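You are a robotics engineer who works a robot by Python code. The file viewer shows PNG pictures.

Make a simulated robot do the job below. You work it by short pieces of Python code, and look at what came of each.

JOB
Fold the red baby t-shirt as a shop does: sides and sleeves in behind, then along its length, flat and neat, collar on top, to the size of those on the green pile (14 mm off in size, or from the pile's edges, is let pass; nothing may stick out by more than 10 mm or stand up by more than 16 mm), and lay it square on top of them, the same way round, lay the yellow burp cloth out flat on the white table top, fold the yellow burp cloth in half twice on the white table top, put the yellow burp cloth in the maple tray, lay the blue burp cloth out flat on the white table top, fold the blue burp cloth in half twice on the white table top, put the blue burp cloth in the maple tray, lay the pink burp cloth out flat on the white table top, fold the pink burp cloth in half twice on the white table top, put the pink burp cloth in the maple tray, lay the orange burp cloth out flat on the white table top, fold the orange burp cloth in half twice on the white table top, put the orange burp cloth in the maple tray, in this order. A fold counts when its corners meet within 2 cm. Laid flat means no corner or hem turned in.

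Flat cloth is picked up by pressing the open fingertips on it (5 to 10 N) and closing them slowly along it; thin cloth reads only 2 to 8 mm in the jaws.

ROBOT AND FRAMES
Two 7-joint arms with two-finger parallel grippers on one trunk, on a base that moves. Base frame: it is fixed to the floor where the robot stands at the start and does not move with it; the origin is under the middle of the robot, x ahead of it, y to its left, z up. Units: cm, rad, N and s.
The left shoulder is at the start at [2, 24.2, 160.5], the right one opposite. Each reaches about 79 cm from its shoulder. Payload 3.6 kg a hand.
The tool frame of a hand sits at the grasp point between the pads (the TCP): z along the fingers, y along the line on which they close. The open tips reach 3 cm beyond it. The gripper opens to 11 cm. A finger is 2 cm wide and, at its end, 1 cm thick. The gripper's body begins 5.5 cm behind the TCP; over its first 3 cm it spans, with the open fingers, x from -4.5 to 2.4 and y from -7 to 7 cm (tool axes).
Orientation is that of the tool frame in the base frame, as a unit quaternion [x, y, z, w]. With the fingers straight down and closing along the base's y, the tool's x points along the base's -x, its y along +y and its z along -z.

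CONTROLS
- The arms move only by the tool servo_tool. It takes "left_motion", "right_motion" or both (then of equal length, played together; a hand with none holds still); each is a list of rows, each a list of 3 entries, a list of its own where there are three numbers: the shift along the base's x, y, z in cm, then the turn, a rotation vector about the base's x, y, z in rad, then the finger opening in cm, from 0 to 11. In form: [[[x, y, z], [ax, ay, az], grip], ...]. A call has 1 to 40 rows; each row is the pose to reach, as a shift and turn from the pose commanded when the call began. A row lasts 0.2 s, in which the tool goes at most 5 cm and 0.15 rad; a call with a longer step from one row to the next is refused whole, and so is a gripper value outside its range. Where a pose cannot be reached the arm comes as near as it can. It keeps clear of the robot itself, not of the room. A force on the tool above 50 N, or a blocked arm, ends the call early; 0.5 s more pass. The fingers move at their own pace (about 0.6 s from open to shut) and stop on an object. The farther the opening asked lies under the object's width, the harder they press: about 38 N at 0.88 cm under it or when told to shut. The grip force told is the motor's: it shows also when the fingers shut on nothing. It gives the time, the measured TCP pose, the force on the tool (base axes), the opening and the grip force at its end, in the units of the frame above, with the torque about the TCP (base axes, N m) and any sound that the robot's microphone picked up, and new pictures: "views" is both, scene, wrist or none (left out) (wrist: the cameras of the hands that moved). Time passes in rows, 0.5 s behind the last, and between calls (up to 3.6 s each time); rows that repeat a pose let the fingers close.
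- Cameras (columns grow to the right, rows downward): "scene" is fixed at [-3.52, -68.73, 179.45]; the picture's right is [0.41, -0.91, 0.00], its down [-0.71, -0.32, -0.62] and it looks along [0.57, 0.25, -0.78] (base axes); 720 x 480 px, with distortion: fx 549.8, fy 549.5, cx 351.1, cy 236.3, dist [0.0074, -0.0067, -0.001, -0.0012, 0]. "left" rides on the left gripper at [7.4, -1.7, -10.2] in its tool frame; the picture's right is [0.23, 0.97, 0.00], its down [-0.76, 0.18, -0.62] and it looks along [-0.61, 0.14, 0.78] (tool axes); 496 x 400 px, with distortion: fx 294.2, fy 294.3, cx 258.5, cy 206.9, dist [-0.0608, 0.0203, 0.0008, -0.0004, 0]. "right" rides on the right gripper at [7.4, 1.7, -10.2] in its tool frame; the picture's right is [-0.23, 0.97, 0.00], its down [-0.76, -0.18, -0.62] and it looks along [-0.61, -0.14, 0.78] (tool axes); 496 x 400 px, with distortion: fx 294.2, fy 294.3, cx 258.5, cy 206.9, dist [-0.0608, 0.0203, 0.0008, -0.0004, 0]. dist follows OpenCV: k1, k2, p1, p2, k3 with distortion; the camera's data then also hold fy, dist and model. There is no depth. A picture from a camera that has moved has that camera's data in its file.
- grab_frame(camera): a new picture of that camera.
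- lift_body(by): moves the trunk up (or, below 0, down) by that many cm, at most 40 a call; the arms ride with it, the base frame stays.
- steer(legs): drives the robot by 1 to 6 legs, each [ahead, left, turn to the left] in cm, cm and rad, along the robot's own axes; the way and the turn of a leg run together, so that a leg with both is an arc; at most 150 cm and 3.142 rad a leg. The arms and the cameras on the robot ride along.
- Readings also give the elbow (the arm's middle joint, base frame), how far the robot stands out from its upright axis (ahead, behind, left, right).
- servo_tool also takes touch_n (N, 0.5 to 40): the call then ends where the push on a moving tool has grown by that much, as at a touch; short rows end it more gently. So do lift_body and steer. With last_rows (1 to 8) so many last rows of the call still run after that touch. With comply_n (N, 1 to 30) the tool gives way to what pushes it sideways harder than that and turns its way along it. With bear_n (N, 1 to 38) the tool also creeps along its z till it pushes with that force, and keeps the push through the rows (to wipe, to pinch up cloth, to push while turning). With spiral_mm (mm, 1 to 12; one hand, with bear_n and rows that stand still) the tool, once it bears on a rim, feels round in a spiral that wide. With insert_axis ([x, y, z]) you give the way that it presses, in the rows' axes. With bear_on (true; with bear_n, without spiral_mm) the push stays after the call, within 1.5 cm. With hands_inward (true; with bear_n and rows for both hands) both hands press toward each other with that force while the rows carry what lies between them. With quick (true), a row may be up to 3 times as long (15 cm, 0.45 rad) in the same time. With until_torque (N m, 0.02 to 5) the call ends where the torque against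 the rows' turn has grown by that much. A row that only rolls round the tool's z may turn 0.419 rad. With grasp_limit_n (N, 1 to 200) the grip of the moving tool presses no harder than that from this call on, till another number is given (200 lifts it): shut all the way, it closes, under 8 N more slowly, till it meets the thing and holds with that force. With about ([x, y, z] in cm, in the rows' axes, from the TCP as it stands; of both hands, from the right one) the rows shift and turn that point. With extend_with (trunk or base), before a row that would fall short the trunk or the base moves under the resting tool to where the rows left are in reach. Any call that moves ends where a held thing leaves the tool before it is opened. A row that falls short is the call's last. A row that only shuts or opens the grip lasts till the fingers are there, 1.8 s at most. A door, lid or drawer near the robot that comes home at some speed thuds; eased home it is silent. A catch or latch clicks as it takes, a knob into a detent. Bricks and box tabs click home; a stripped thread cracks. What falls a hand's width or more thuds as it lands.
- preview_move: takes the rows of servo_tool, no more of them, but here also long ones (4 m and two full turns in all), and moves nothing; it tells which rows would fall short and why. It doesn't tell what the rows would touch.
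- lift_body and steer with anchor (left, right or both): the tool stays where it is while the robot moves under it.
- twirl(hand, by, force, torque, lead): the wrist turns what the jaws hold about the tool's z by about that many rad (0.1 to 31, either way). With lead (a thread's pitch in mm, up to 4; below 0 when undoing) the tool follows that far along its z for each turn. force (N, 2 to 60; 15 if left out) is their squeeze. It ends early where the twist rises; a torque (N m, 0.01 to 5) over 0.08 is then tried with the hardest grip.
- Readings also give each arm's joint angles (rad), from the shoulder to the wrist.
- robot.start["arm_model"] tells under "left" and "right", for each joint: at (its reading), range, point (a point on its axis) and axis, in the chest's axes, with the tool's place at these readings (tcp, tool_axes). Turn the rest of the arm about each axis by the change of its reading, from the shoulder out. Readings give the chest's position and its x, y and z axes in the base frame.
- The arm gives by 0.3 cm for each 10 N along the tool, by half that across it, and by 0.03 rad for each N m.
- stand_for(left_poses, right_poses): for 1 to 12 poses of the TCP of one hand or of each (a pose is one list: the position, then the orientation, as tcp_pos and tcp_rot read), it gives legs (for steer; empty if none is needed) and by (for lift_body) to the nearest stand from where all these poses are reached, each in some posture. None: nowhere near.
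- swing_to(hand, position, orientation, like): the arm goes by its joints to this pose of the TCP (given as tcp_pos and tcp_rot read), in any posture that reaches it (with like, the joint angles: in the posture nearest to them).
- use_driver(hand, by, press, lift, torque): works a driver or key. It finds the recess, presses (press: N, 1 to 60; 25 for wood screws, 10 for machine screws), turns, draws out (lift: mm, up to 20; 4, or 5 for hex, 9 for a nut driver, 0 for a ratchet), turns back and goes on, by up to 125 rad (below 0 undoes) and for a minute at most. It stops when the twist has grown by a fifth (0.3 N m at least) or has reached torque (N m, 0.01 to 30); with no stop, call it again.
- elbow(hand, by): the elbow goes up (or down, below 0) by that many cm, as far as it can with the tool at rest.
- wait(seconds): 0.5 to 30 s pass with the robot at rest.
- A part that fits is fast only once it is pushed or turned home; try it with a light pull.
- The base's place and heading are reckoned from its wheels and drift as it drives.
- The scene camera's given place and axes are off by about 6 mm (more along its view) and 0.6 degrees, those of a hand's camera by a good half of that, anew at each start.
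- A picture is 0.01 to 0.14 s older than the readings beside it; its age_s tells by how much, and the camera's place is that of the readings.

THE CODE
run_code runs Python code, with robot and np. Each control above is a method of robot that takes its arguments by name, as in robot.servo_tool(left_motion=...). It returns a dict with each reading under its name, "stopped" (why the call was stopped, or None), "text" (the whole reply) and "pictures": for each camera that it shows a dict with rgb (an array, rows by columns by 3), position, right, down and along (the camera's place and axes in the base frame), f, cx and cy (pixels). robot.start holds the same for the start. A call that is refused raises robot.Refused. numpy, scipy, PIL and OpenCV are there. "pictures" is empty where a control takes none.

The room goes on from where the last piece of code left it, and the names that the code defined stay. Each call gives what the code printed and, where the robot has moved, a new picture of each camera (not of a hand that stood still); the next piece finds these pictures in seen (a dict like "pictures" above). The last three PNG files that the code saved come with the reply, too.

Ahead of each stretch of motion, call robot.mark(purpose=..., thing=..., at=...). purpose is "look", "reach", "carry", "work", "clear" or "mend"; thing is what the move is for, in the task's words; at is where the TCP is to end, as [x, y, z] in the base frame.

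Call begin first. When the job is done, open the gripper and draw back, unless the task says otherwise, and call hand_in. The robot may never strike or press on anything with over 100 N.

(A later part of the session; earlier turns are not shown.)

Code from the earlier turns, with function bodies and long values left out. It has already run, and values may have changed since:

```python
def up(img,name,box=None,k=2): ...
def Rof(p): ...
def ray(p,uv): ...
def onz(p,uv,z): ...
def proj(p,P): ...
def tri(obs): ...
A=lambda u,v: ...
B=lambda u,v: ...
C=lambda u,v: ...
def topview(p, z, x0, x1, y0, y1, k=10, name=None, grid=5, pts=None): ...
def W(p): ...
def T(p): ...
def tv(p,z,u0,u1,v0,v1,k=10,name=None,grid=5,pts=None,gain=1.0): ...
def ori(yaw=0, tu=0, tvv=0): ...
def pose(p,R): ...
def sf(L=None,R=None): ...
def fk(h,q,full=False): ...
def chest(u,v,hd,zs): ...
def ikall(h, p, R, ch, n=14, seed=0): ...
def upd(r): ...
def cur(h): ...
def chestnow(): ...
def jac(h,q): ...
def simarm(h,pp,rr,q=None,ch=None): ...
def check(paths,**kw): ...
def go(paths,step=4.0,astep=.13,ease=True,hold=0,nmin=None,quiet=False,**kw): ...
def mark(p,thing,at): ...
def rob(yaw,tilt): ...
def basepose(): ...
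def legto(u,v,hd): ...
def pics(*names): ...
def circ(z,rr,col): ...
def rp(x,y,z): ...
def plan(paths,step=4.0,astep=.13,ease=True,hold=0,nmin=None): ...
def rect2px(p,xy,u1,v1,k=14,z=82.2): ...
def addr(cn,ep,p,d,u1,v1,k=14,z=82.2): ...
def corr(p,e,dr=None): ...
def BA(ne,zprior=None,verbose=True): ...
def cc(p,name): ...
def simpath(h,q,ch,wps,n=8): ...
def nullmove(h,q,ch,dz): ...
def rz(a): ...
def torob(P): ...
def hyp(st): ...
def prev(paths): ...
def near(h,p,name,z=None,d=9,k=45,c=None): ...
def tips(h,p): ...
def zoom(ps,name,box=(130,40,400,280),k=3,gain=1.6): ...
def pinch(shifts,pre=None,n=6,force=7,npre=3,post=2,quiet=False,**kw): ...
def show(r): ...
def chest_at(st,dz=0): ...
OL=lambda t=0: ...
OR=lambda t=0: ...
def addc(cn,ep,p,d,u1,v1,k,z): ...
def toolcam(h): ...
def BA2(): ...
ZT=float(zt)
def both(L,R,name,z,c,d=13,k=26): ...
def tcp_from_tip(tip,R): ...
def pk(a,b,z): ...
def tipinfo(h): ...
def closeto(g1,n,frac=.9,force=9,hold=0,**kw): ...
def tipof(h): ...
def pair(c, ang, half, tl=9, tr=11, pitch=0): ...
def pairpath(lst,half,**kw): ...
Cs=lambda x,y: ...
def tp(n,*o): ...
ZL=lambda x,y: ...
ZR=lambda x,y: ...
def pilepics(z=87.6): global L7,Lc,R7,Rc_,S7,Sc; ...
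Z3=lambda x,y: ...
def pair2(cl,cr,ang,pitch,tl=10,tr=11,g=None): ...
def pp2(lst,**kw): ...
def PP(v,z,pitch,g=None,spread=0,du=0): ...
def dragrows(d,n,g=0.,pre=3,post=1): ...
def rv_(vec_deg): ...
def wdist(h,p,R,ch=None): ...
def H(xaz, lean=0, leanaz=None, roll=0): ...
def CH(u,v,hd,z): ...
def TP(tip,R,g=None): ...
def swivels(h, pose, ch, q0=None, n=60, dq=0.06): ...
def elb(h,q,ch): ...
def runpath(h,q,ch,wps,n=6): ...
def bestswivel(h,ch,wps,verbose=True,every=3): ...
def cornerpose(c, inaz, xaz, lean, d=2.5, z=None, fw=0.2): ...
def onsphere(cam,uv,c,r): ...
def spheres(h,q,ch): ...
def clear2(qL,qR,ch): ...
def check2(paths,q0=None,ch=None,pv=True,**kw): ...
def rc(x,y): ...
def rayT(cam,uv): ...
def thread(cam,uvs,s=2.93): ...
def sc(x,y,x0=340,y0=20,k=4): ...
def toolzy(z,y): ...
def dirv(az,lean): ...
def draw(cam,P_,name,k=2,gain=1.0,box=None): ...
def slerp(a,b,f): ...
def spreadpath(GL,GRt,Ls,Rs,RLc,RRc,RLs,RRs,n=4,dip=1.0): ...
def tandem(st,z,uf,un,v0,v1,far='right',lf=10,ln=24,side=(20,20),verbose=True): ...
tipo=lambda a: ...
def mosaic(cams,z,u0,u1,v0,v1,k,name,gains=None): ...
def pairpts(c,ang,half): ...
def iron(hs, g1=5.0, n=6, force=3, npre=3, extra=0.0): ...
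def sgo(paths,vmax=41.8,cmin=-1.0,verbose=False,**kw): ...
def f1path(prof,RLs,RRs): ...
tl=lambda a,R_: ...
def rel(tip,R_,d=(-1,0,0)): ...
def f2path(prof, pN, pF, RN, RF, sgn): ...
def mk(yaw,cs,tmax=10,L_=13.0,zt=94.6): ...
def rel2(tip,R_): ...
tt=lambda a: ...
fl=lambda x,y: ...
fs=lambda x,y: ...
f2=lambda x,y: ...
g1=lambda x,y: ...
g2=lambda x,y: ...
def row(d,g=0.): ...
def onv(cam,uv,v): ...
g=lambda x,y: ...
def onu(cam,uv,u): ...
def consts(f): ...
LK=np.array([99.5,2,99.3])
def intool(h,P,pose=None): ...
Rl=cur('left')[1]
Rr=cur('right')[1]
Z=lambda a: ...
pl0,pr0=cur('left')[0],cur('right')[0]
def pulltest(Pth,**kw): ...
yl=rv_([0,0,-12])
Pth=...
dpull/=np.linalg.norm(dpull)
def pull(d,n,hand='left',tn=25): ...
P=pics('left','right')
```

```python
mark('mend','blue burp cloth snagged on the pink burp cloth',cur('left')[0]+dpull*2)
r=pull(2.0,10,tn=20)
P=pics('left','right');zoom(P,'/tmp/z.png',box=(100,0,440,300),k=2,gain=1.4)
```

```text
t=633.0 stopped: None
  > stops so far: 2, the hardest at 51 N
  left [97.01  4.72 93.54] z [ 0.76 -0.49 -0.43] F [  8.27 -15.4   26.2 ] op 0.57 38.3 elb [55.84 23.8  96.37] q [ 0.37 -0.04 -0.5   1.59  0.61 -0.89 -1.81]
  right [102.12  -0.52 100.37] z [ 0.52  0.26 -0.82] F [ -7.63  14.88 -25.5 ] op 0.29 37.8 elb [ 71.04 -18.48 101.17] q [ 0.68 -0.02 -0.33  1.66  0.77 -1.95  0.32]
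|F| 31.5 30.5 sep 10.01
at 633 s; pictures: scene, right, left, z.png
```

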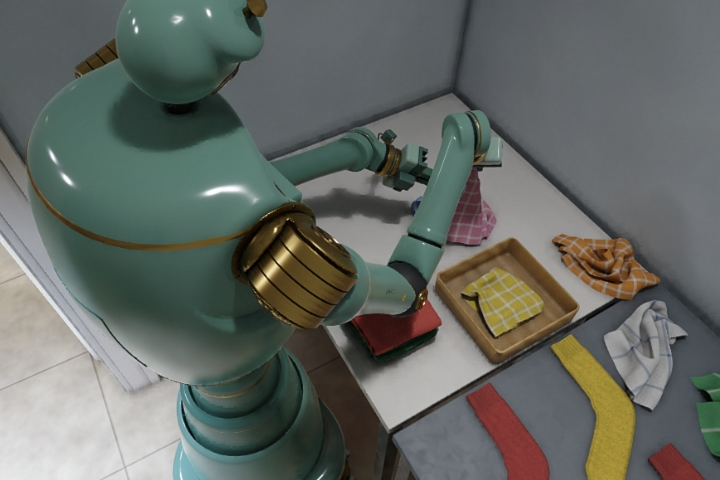

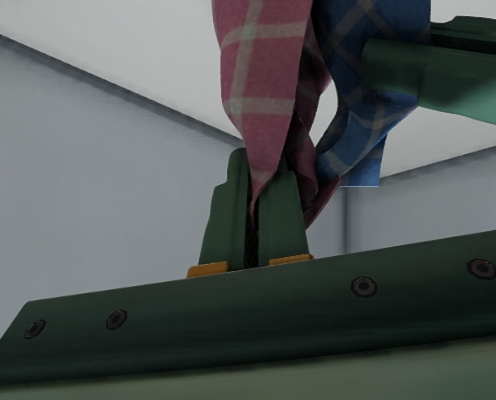

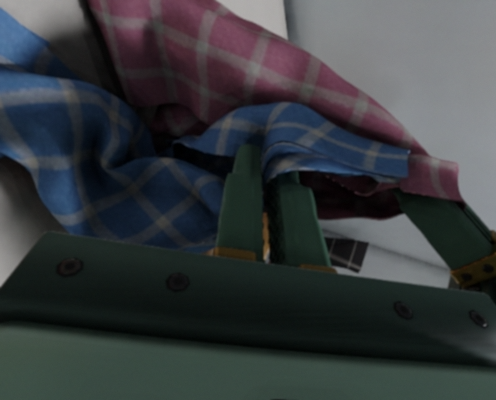

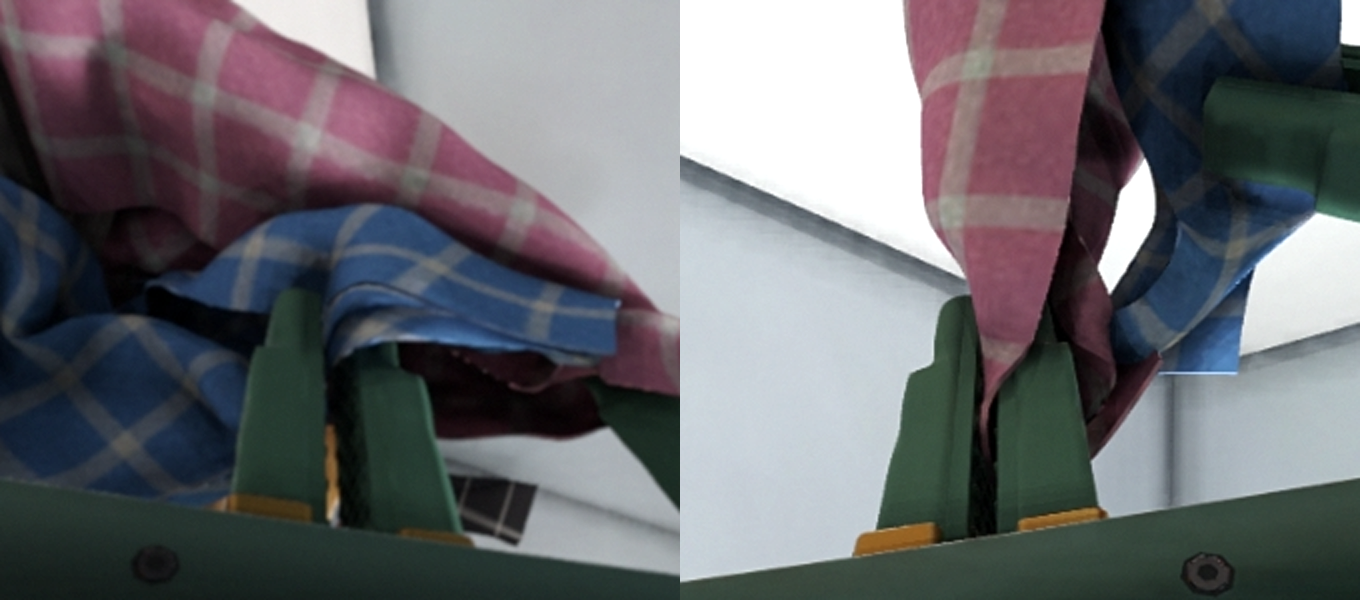

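```python
mark('mend','blue burp cloth snagged on the pink burp cloth',cur('left')[0]+dpull*1.5)
r=pull(1.5,10,tn=13)
P=pics('left','right');zoom(P,'/tmp/z.png',box=(100,0,440,300),k=2,gain=1.4)
```

```text
t=635.3 stopped: None
  > stops so far: 2, the hardest at 51 N
  left [96.69  5.49 92.7 ] z [ 0.76 -0.49 -0.43] F [ 11.64 -19.13  30.7 ] op 0.74 38.0 elb [55.27 24.73 96.17] q [ 0.36 -0.01 -0.51  1.59  0.63 -0.85 -1.84]
  right [102.17  -0.21  99.98] z [ 0.51  0.26 -0.82] F [-11.95  19.89 -32.5 ] op 0.37 38.0 elb [ 71.02 -18.46 101.24] q [ 0.67 -0.02 -0.34  1.65  0.77 -1.94  0.31]
|F| 38.0 39.9 sep 10.75
at 635 s; pictures: scene, left, z.png
```

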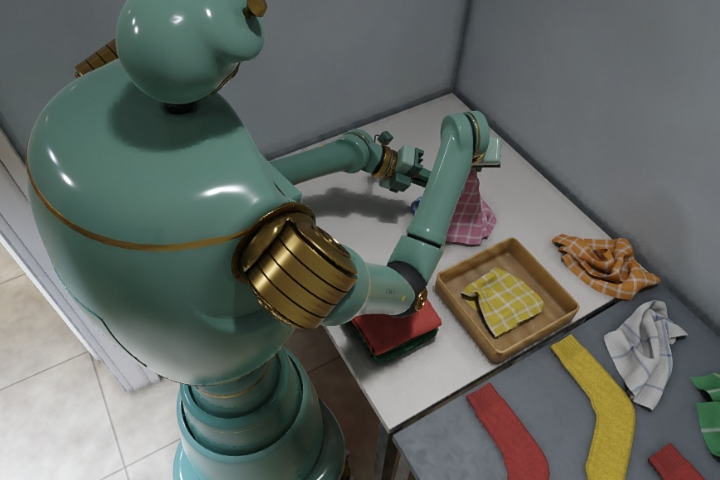

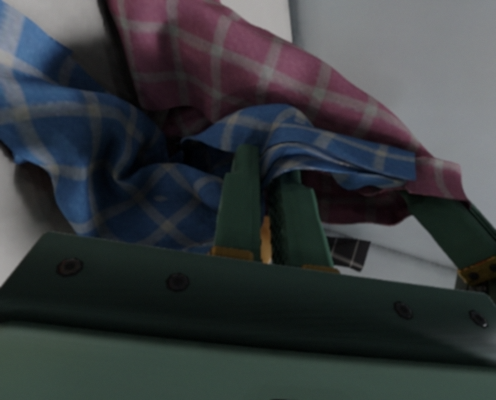

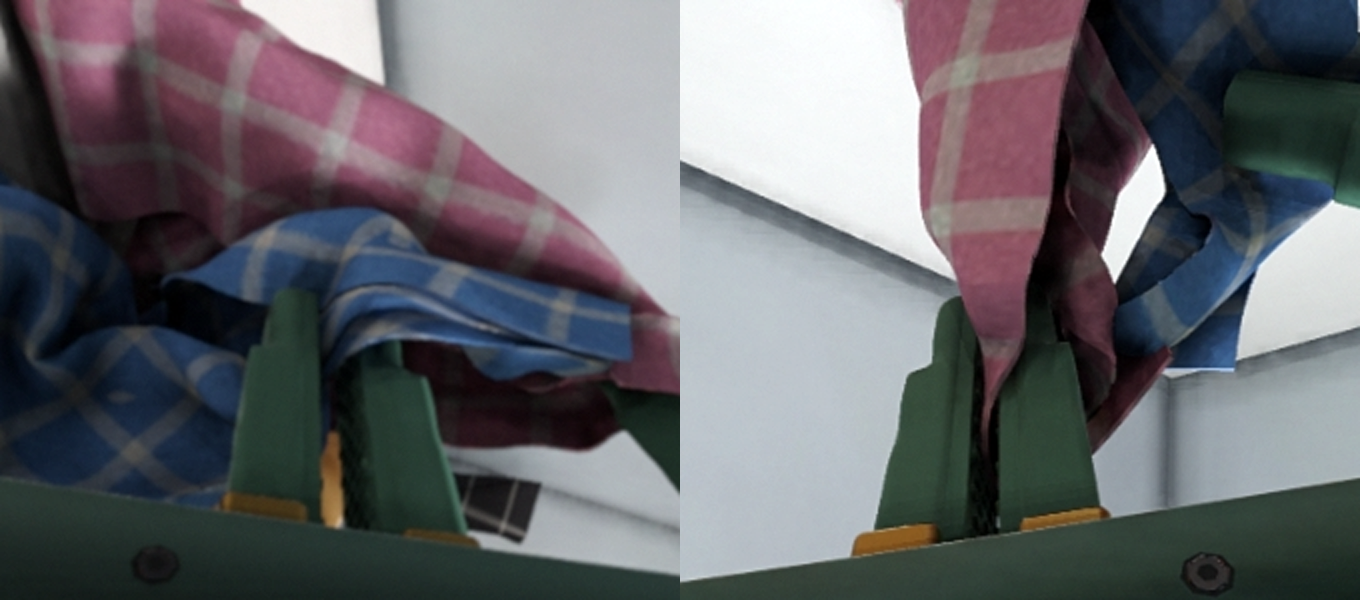

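```python
r=upd(robot.wait(seconds=1.0));show(r)
P=pics('left','right');zoom(P,'/tmp/z.png',box=(0,0,496,300),k=2,gain=1.4)
zoom([P[1]],'/tmp/z2.png',box=(220,60,420,260),k=5,gain=1.9)
```

```text
t=636.4 stopped: None
  > stops so far: 2, the hardest at 51 N
  left [96.68  5.49 92.68] z [ 0.76 -0.49 -0.43] F [ 11.81 -19.87  30.6 ] op 0.74 37.9 elb [55.27 24.73 96.17] q [ 0.36 -0.01 -0.51  1.59  0.63 -0.85 -1.84]
  right [102.16  -0.21  99.96] z [ 0.51  0.26 -0.82] F [-11.76  19.29 -31.1 ] op 0.37 38.0 elb [ 71.02 -18.46 101.24] q [ 0.67 -0.02 -0.34  1.65  0.77 -1.94  0.31]
at 636 s; pictures: scene, z.png, z2.png
```

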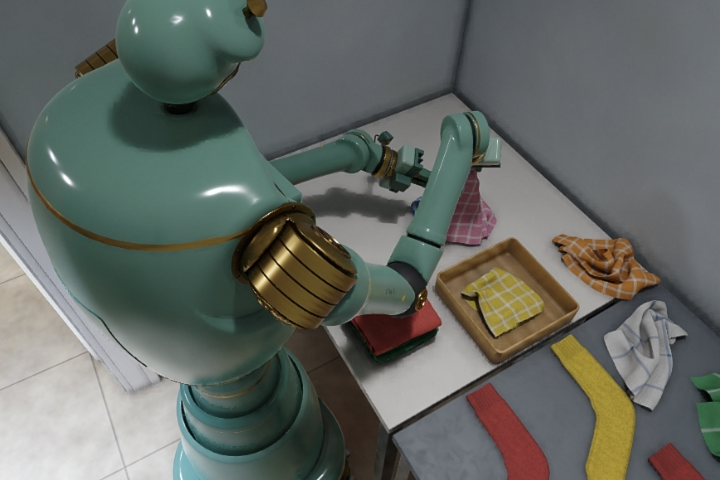

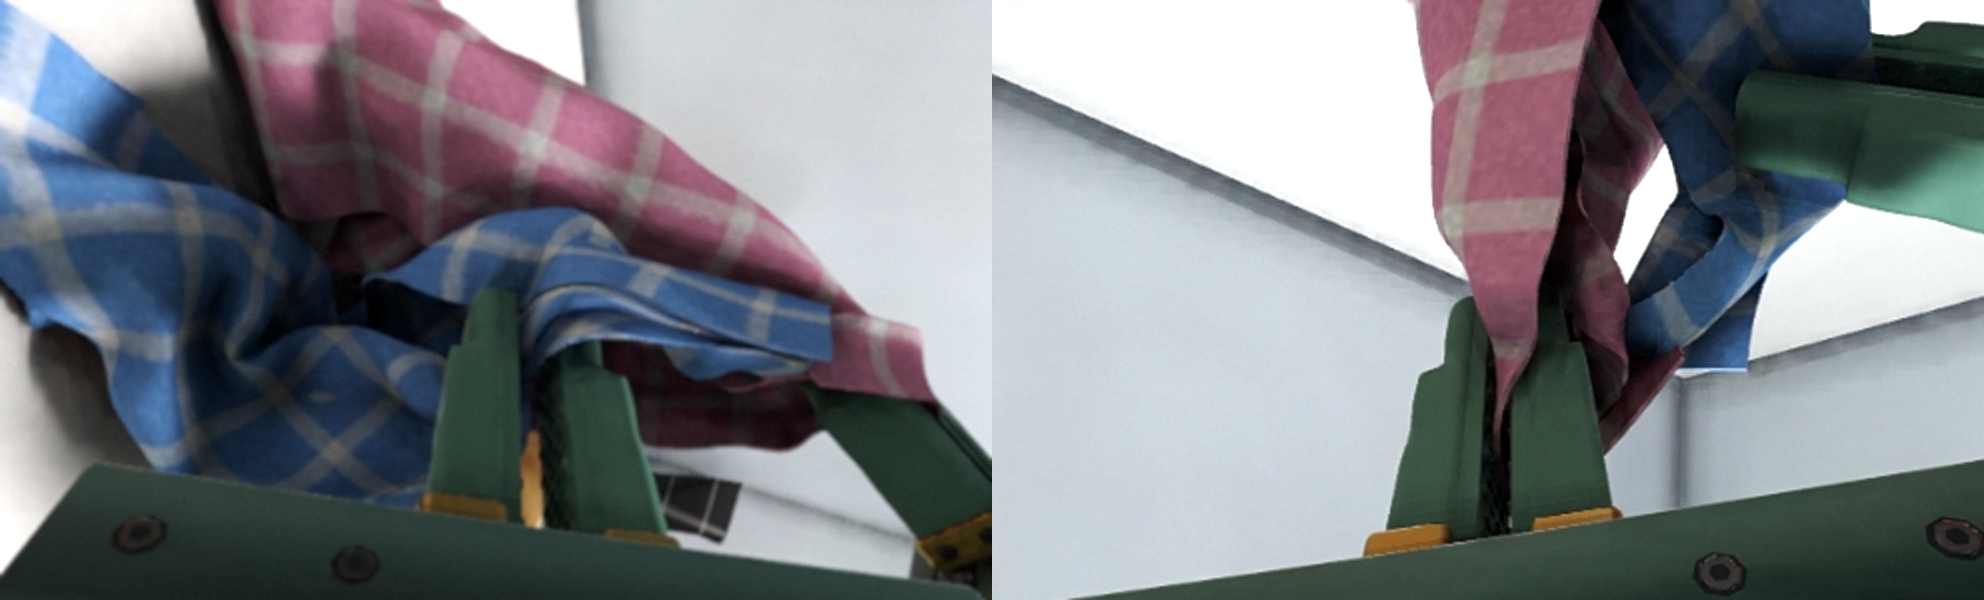

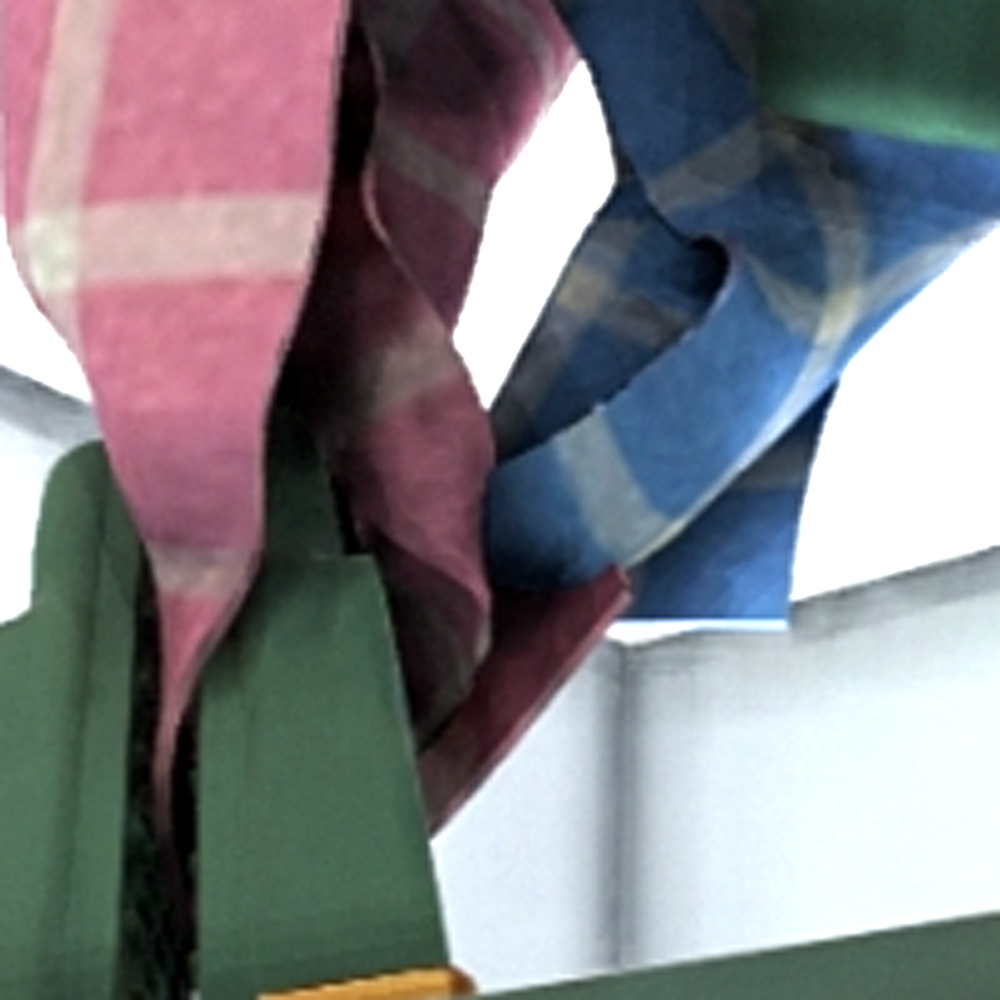

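```python
import time
mark('mend','blue burp cloth snagged on the pink burp cloth',cur('left')[0]+dpull*.9)
t0=time.time();r=pull(0.9,8,tn=8);print('wall',time.time()-t0)
P=pics('left','right');zoom(P,'/tmp/z.png',box=(0,0,496,300),k=2,gain=1.4)
zoom([P[1]],'/tmp/z2.png',box=(220,60,420,260),k=5,gain=1.9)
```

```text
t=638.4 stopped: None
  > stops so far: 2, the hardest at 51 N
  left [96.55  5.94 92.01] z [ 0.76 -0.49 -0.42] F [ 12.   -19.61  33.  ] op 0.97 38.1 elb [54.89 25.34 96.25] q [ 0.36  0.01 -0.52  1.58  0.65 -0.82 -1.85]
  right [102.05  -0.25  99.96] z [ 0.51  0.26 -0.82] F [-11.77  20.65 -32.5 ] op 0.39 37.6 elb [ 71.02 -18.46 101.24] q [ 0.67 -0.02 -0.34  1.65  0.77 -1.94  0.31]
|F| 40.2 40.3 sep 11.48
wall 8.08609652519226
at 638 s; pictures: scene, left, z.png, z2.png
```

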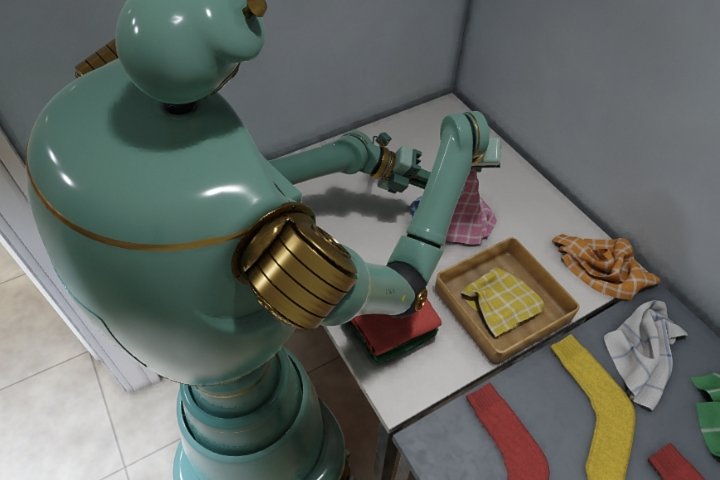

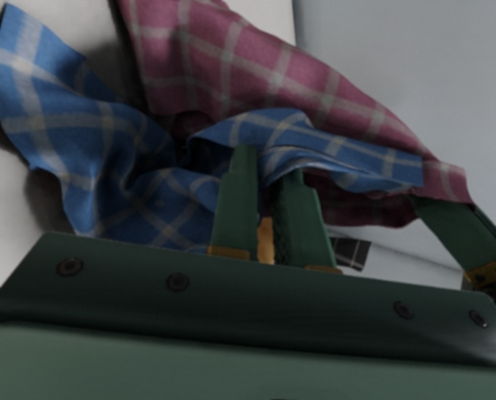

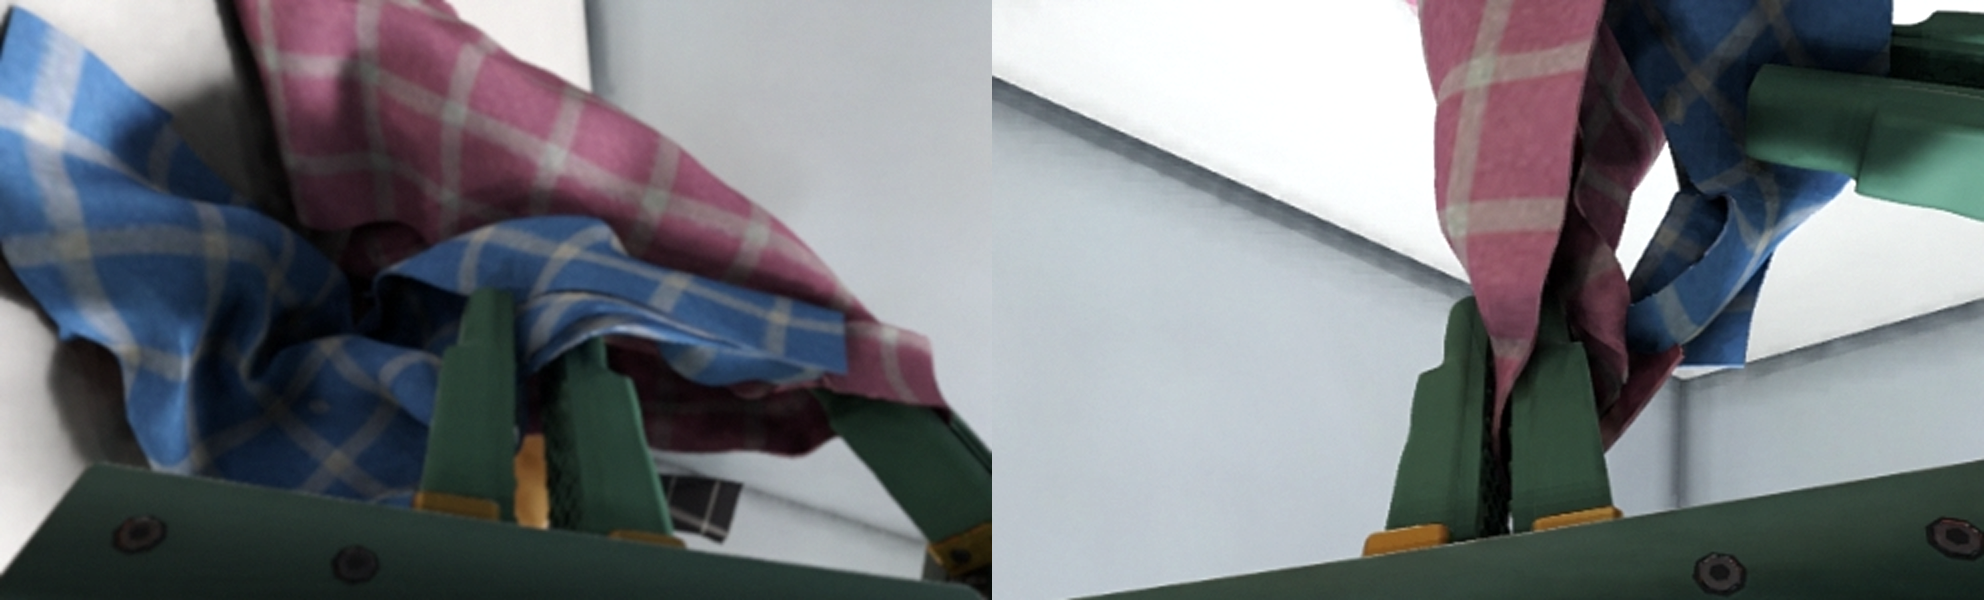

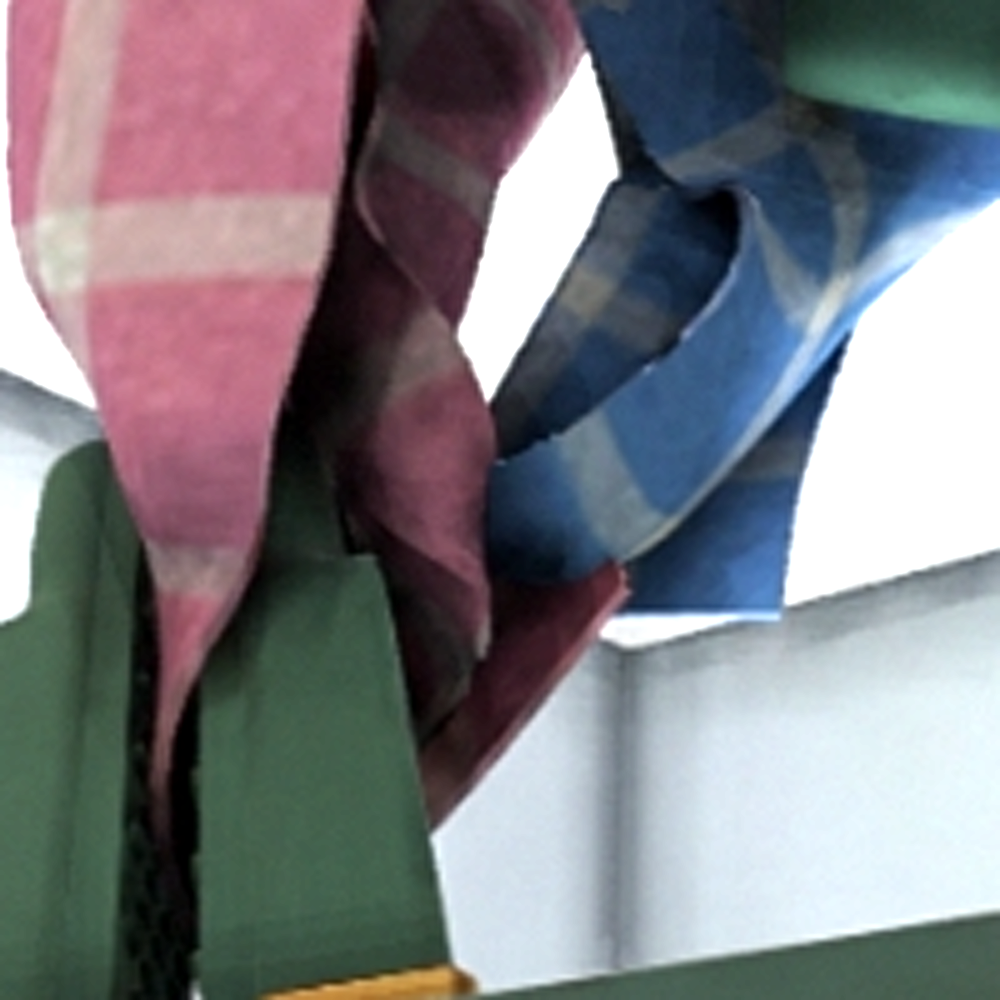

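```python
p,R,_=cur('left');zt=T(R.apply([0,0,1]))
# the commanded pose lies about 1.6 cm beyond the measured one
pA=p-dpull*4.2
Rv=H(25,45,-10)
Pth={'left':[(pA,R,0),(pA-zt*.8,R,2.6),(pA-zt*5+[0,1,0],R,2.8),(np.array([87,13,100.]),Rv,3.2)]}
check2(Pth)
```

```text
11 rows: every row is in reach
  left q_end [ 0.35  0.1  -0.58  2.17  0.62 -1.92 -1.61] elb [54.1 27.5 96. ] | arm max v 34.0, elbow min z 95.5, q2min -0.07 q4min 1.58 q6 -1.92..-0.86 err 0.0
  clearance -0.6 (19, 20) row 1
at 638 s; pictures: scene
```

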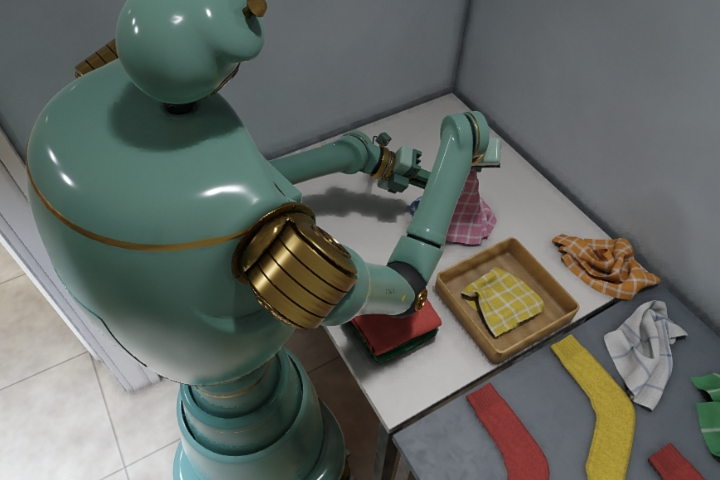

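```python
mark('mend','blue burp cloth',cur('left')[0]-dpull*4.5)
fr=[.12,.4,.72,.93,1]
r=upd(robot.servo_tool(left_motion=[row(-dpull*6.0*f) for f in fr],views='none'));show(r)
if np.linalg.norm(r['left_force'])<8:
    p,R,_=cur('left');zt=T(R.apply([0,0,1]))
    Pth={'left':[(p-zt*.6+dpull*.4,R,2.6),(p-zt*5+[0,1.5,-.5],R,2.8),(np.array([87,13,100.]),Rv,3.2)]}
    mark('clear','blue burp cloth',Pth['left'][-1][0])
    r=sgo(Pth)
P=pics('left','right');up(P[0]['rgb'],'/tmp/l.png')
```

```text
t=639.7 stopped: None
  > stops so far: 2, the hardest at 51 N
  left [97.47  3.55 95.19] z [ 0.75 -0.47 -0.46] F [ 0.29 -0.9   2.9 ] op 0.33 37.6 elb [56.63 22.47 96.65] q [ 0.4  -0.09 -0.49  1.61  0.57 -0.99 -1.74]
  right [102.44  -0.89 101.23] z [ 0.52  0.27 -0.81] F [-1.19  1.11 -2.6 ] op 0.27 38.4 elb [ 71.52 -18.7  101.55] q [ 0.68 -0.02 -0.31  1.67  0.79 -1.97  0.32]
t=642.7 stopped: None
  > stops so far: 2, the hardest at 51 N
  left [87.07 12.88 99.91] z [ 0.7  -0.12 -0.71] F [-0.18  0.24  0.3 ] op 3.17 0.1 elb [53.76 26.59 95.77] q [ 0.33  0.07 -0.56  2.17  0.61 -1.91 -1.64]
  right [102.33  -0.81 101.35] z [ 0.52  0.27 -0.81] F [-0.74 -0.17 -0.6 ] op 0.27 38.2 elb [ 71.52 -18.7  101.55] q [ 0.68 -0.02 -0.31  1.67  0.79 -1.97  0.32]
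at 643 s; pictures: scene, right, left, l.png
```

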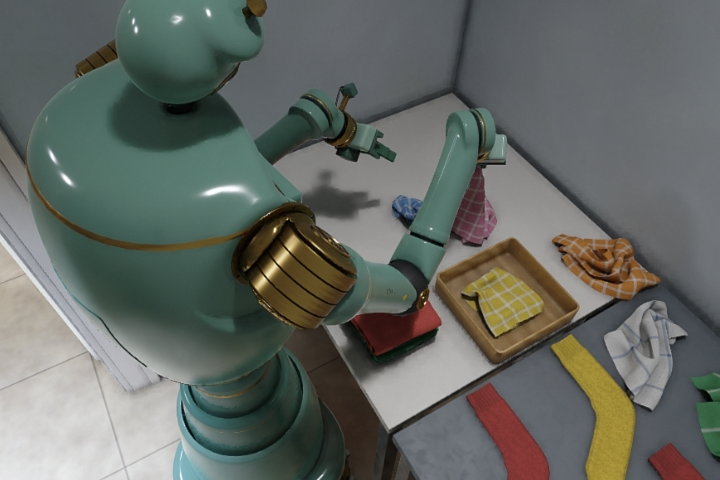

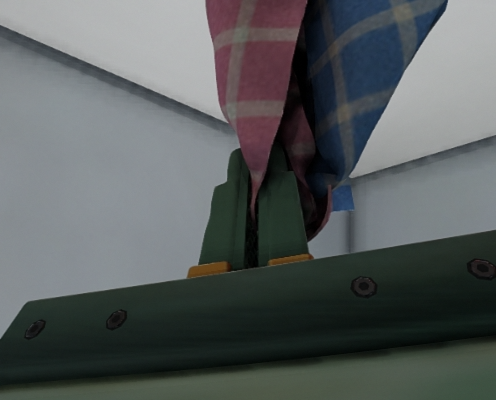

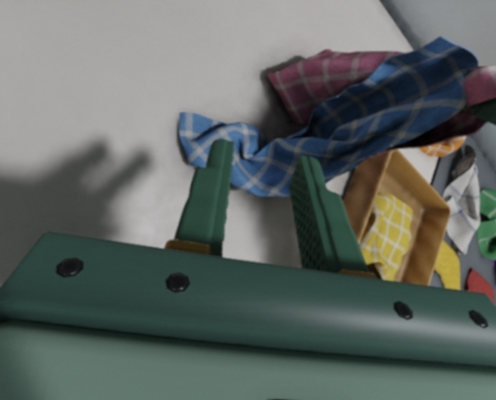

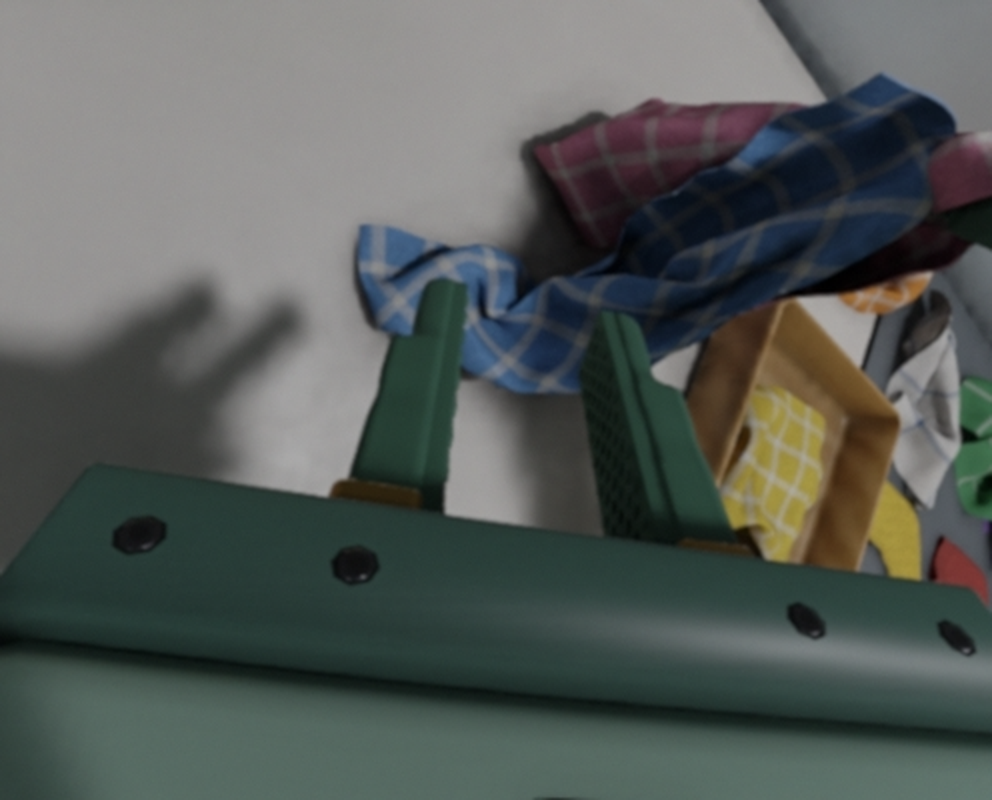

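```python
P=pics('scene','left','right');ps,pl,pr=[cc(p,n) for p,n in zip(P,['scene','left','right'])]
zoom([P[0]],'/tmp/zs.png',box=(370,150,510,260),k=7,gain=1.3)
zoom([P[1]],'/tmp/zl.png',box=(160,20,496,220),k=4,gain=1.7)
mosaic([ps,pl],ZT+.5,88,112,-4,20,25,'/tmp/m.png')
print(T(onz(pl,(181,113),ZT+.5)))
```

```text
[95.27 14.47 80.44]
at 643 s; pictures: zs.png, zl.png, m.png
```

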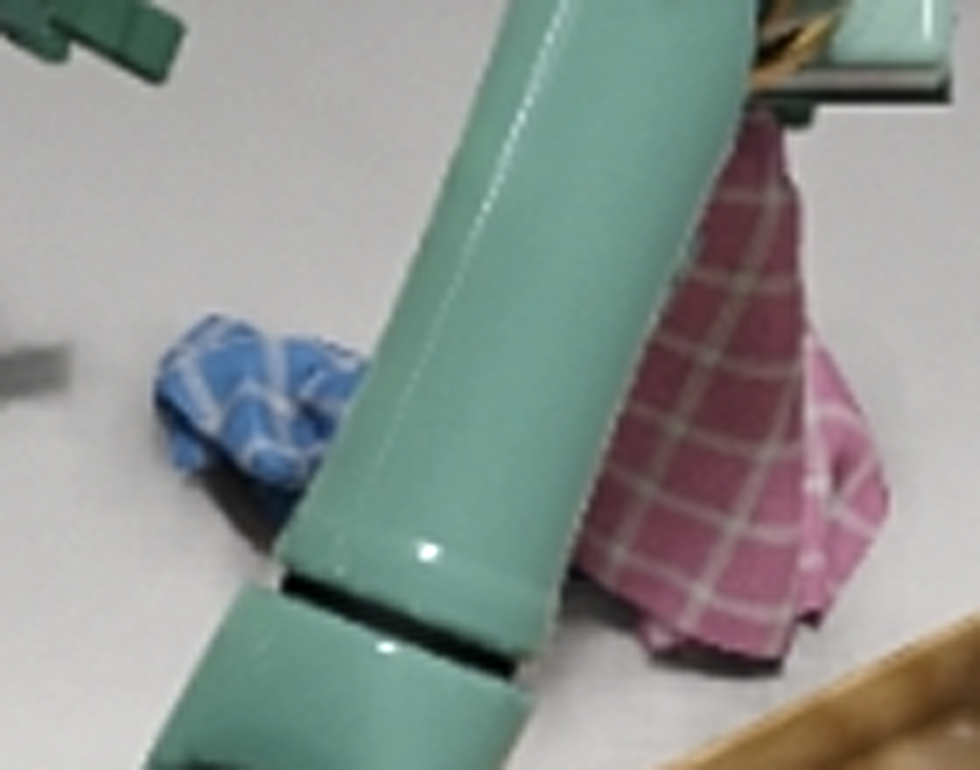

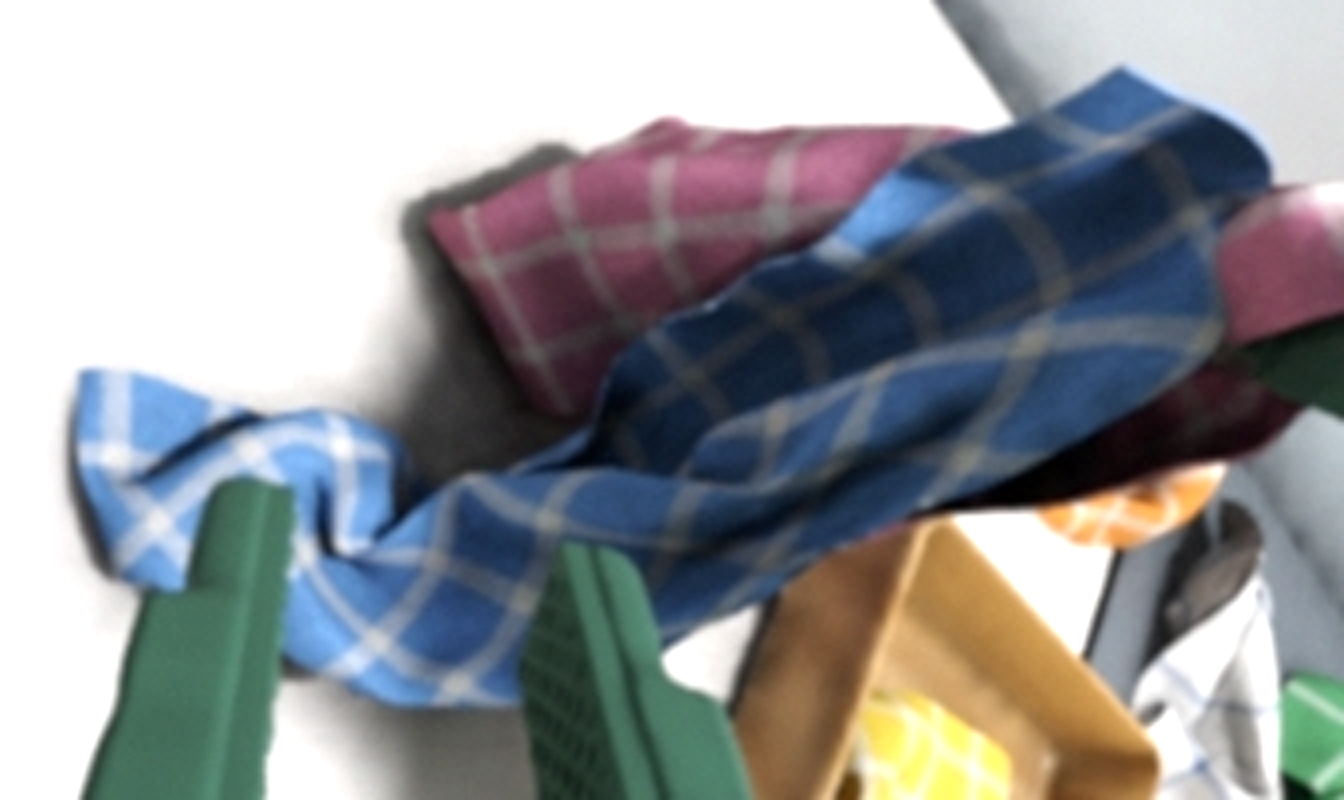

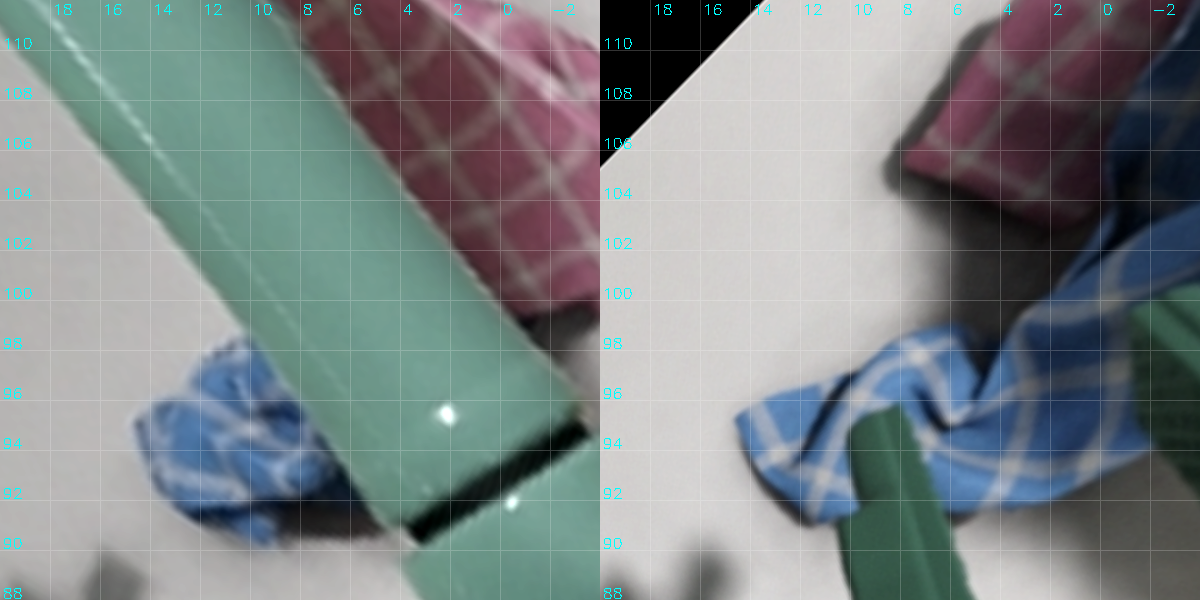

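```python
c1=tp('corner',(ps,(392.1,204.6)),(pl,(180,113)))
tp('cross',(ps,(396.8,203.3)),(pl,(188.5,133.5)))
tp('edge bend',(ps,(393.6,210)),(pl,(187.5,165)))
tp('buckle',(ps,(402,200)),(pl,(222,133)))
for xaz,lean in[(-150,0),(30,10),(30,20),(60,10),(60,20),(45,15)]:
    pass
inaz=-125
for xaz,lean in[(55,10),(55,20)]:
    t,R=cornerpose(c1,inaz,xaz,lean,d=2.3)
    print(t)
    check2({'left':[TP(t+[0,0,4],R,3.2),TP(t,R,3.2)]})
```

```text
corner [94.51 14.54 78.16] [1.46, 1.46]
cross [93.55 12.88 80.02] [0.41, 0.41]
edge bend [91.04 11.35 80.19] [0.12, 0.12]
buckle [93.87 10.85 83.38] [0.89, 0.89]
[93.64 13.3  80.26]
10 rows: every row is in reach
  left q_end [ 0.65 -0.26 -0.39  1.07  0.49 -1.99 -1.25] elb [ 63.8  18.6 101.8] | arm max v 31.8, elbow min z 96.0, q2min -0.30 q4min 1.07 q6 -2.21..-1.96 err 0.0
  clearance 2.3 (11, 19) row 7
[93.62 13.26 80.43]
10 rows: every row is in reach
  left q_end [ 0.61 -0.26 -0.49  1.11  0.33 -1.95 -1.18] elb [ 62.5  18.  100.9] | arm max v 31.9, elbow min z 96.0, q2min -0.30 q4min 1.11 q6 -2.14..-1.95 err 0.0
  clearance 1.6 (11, 20) row 7
at 643 s; pictures: scene
```

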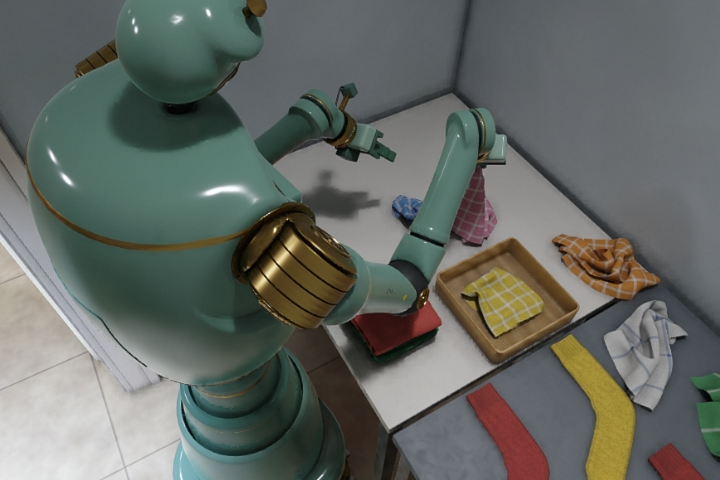

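```python
c1=np.array([95.3,14.5])
tB,RB=cornerpose(c1,-112,68,12,d=2.4)
print(tB)
Pth={'left':[TP(tB+[-1.2,2,9],slerp(Rv,RB,.7),3.2),TP(tB+[0,0,3.8],RB,3.2)]}
mark('reach','blue burp cloth',tcp_from_tip(tB,RB))
r=sgo(Pth)
P=pics('left','scene');pl2=cc(P[0],'left');near('left',P[0],'/tmp/n.png',c=tB,d=7,k=50);tipinfo('left')
```

```text
[94.69 13.   80.29]
t=645.1 stopped: None
  > stops so far: 2, the hardest at 51 N
  left [94.31 12.49 86.95] z [ 0.08  0.2  -0.98] F [0.37 1.02 0.2 ] op 3.17 0.0 elb [ 65.68  18.86 103.1 ] q [ 0.74 -0.25 -0.46  1.07  0.63 -2.17 -0.87]
  right [102.35  -0.8  101.36] z [ 0.52  0.27 -0.81] F [ 0.19  0.76 -0.2 ] op 0.27 37.7 elb [ 71.52 -18.7  101.55] q [ 0.69 -0.02 -0.31  1.67  0.79 -1.97  0.32]
left pad low edges [[96.39, 13.4, 84.24], [95.65, 11.59, 83.8], [93.45, 14.59, 84.24], [92.71, 12.78, 83.81]]
at 645 s; pictures: scene, left, n.png
```

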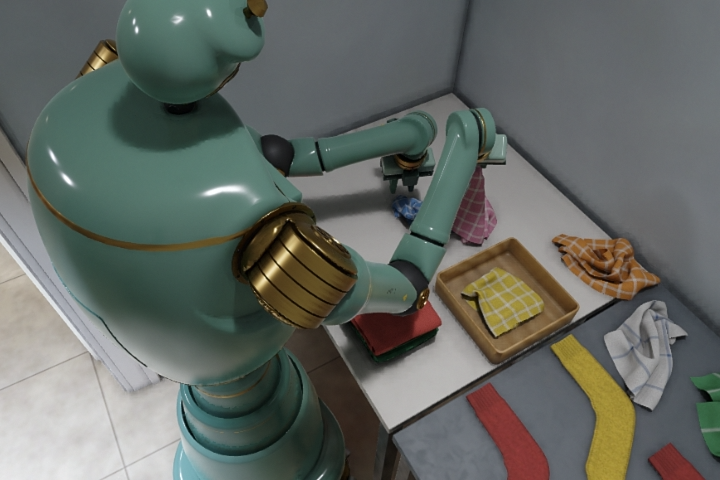

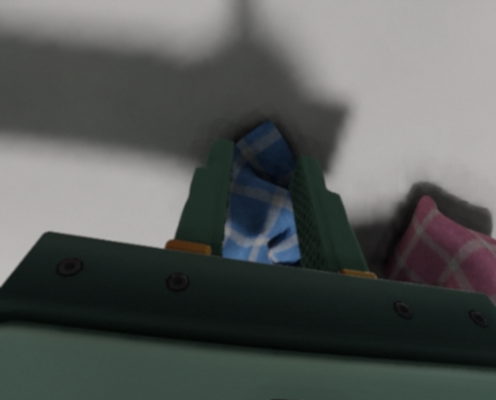

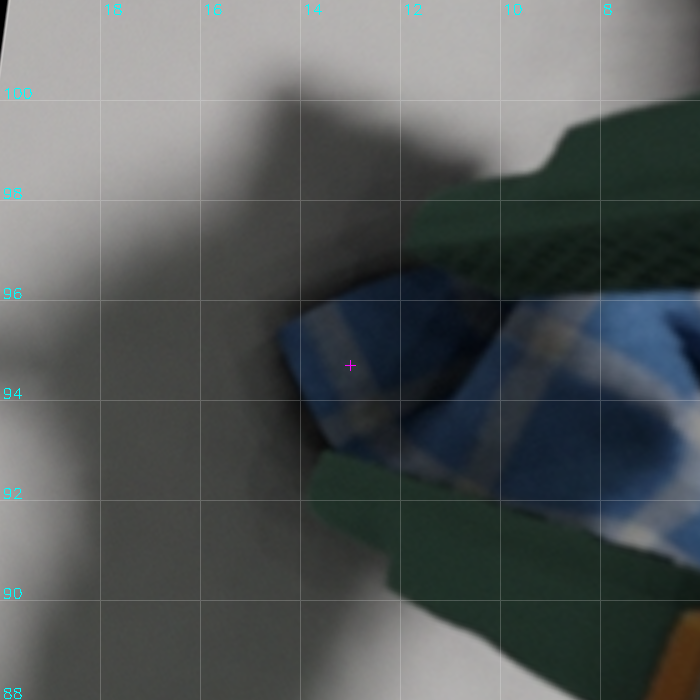

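```python
mark('reach','blue burp cloth',tcp_from_tip(tB,RB))
r=sgo({'left':[TP(tB+[0.1,0,0.15],RB,3.2)]},quiet=True,nmin=3)
r=pinch({'left':[0,0,0]},n=6,force=8)
P=pics('left');zoom(P,'/tmp/z.png')
```

```text
t=648.7 stopped: None
  > stops so far: 2, the hardest at 51 N
  left [94.73 12.44 83.31] z [ 0.08  0.19 -0.98] F [ 1.48 -0.65  7.3 ] op 0.22 38.0 elb [ 66.45  19.61 103.68] q [ 0.77 -0.23 -0.52  0.92  0.6  -1.97 -0.93]
  right [102.31  -0.83 101.37] z [ 0.52  0.27 -0.81] F [-0.4  0.2 -0.3] op 0.27 38.2 elb [ 71.52 -18.7  101.55] q [ 0.68 -0.02 -0.31  1.67  0.79 -1.97  0.32]
at 649 s; pictures: scene, left, z.png
```

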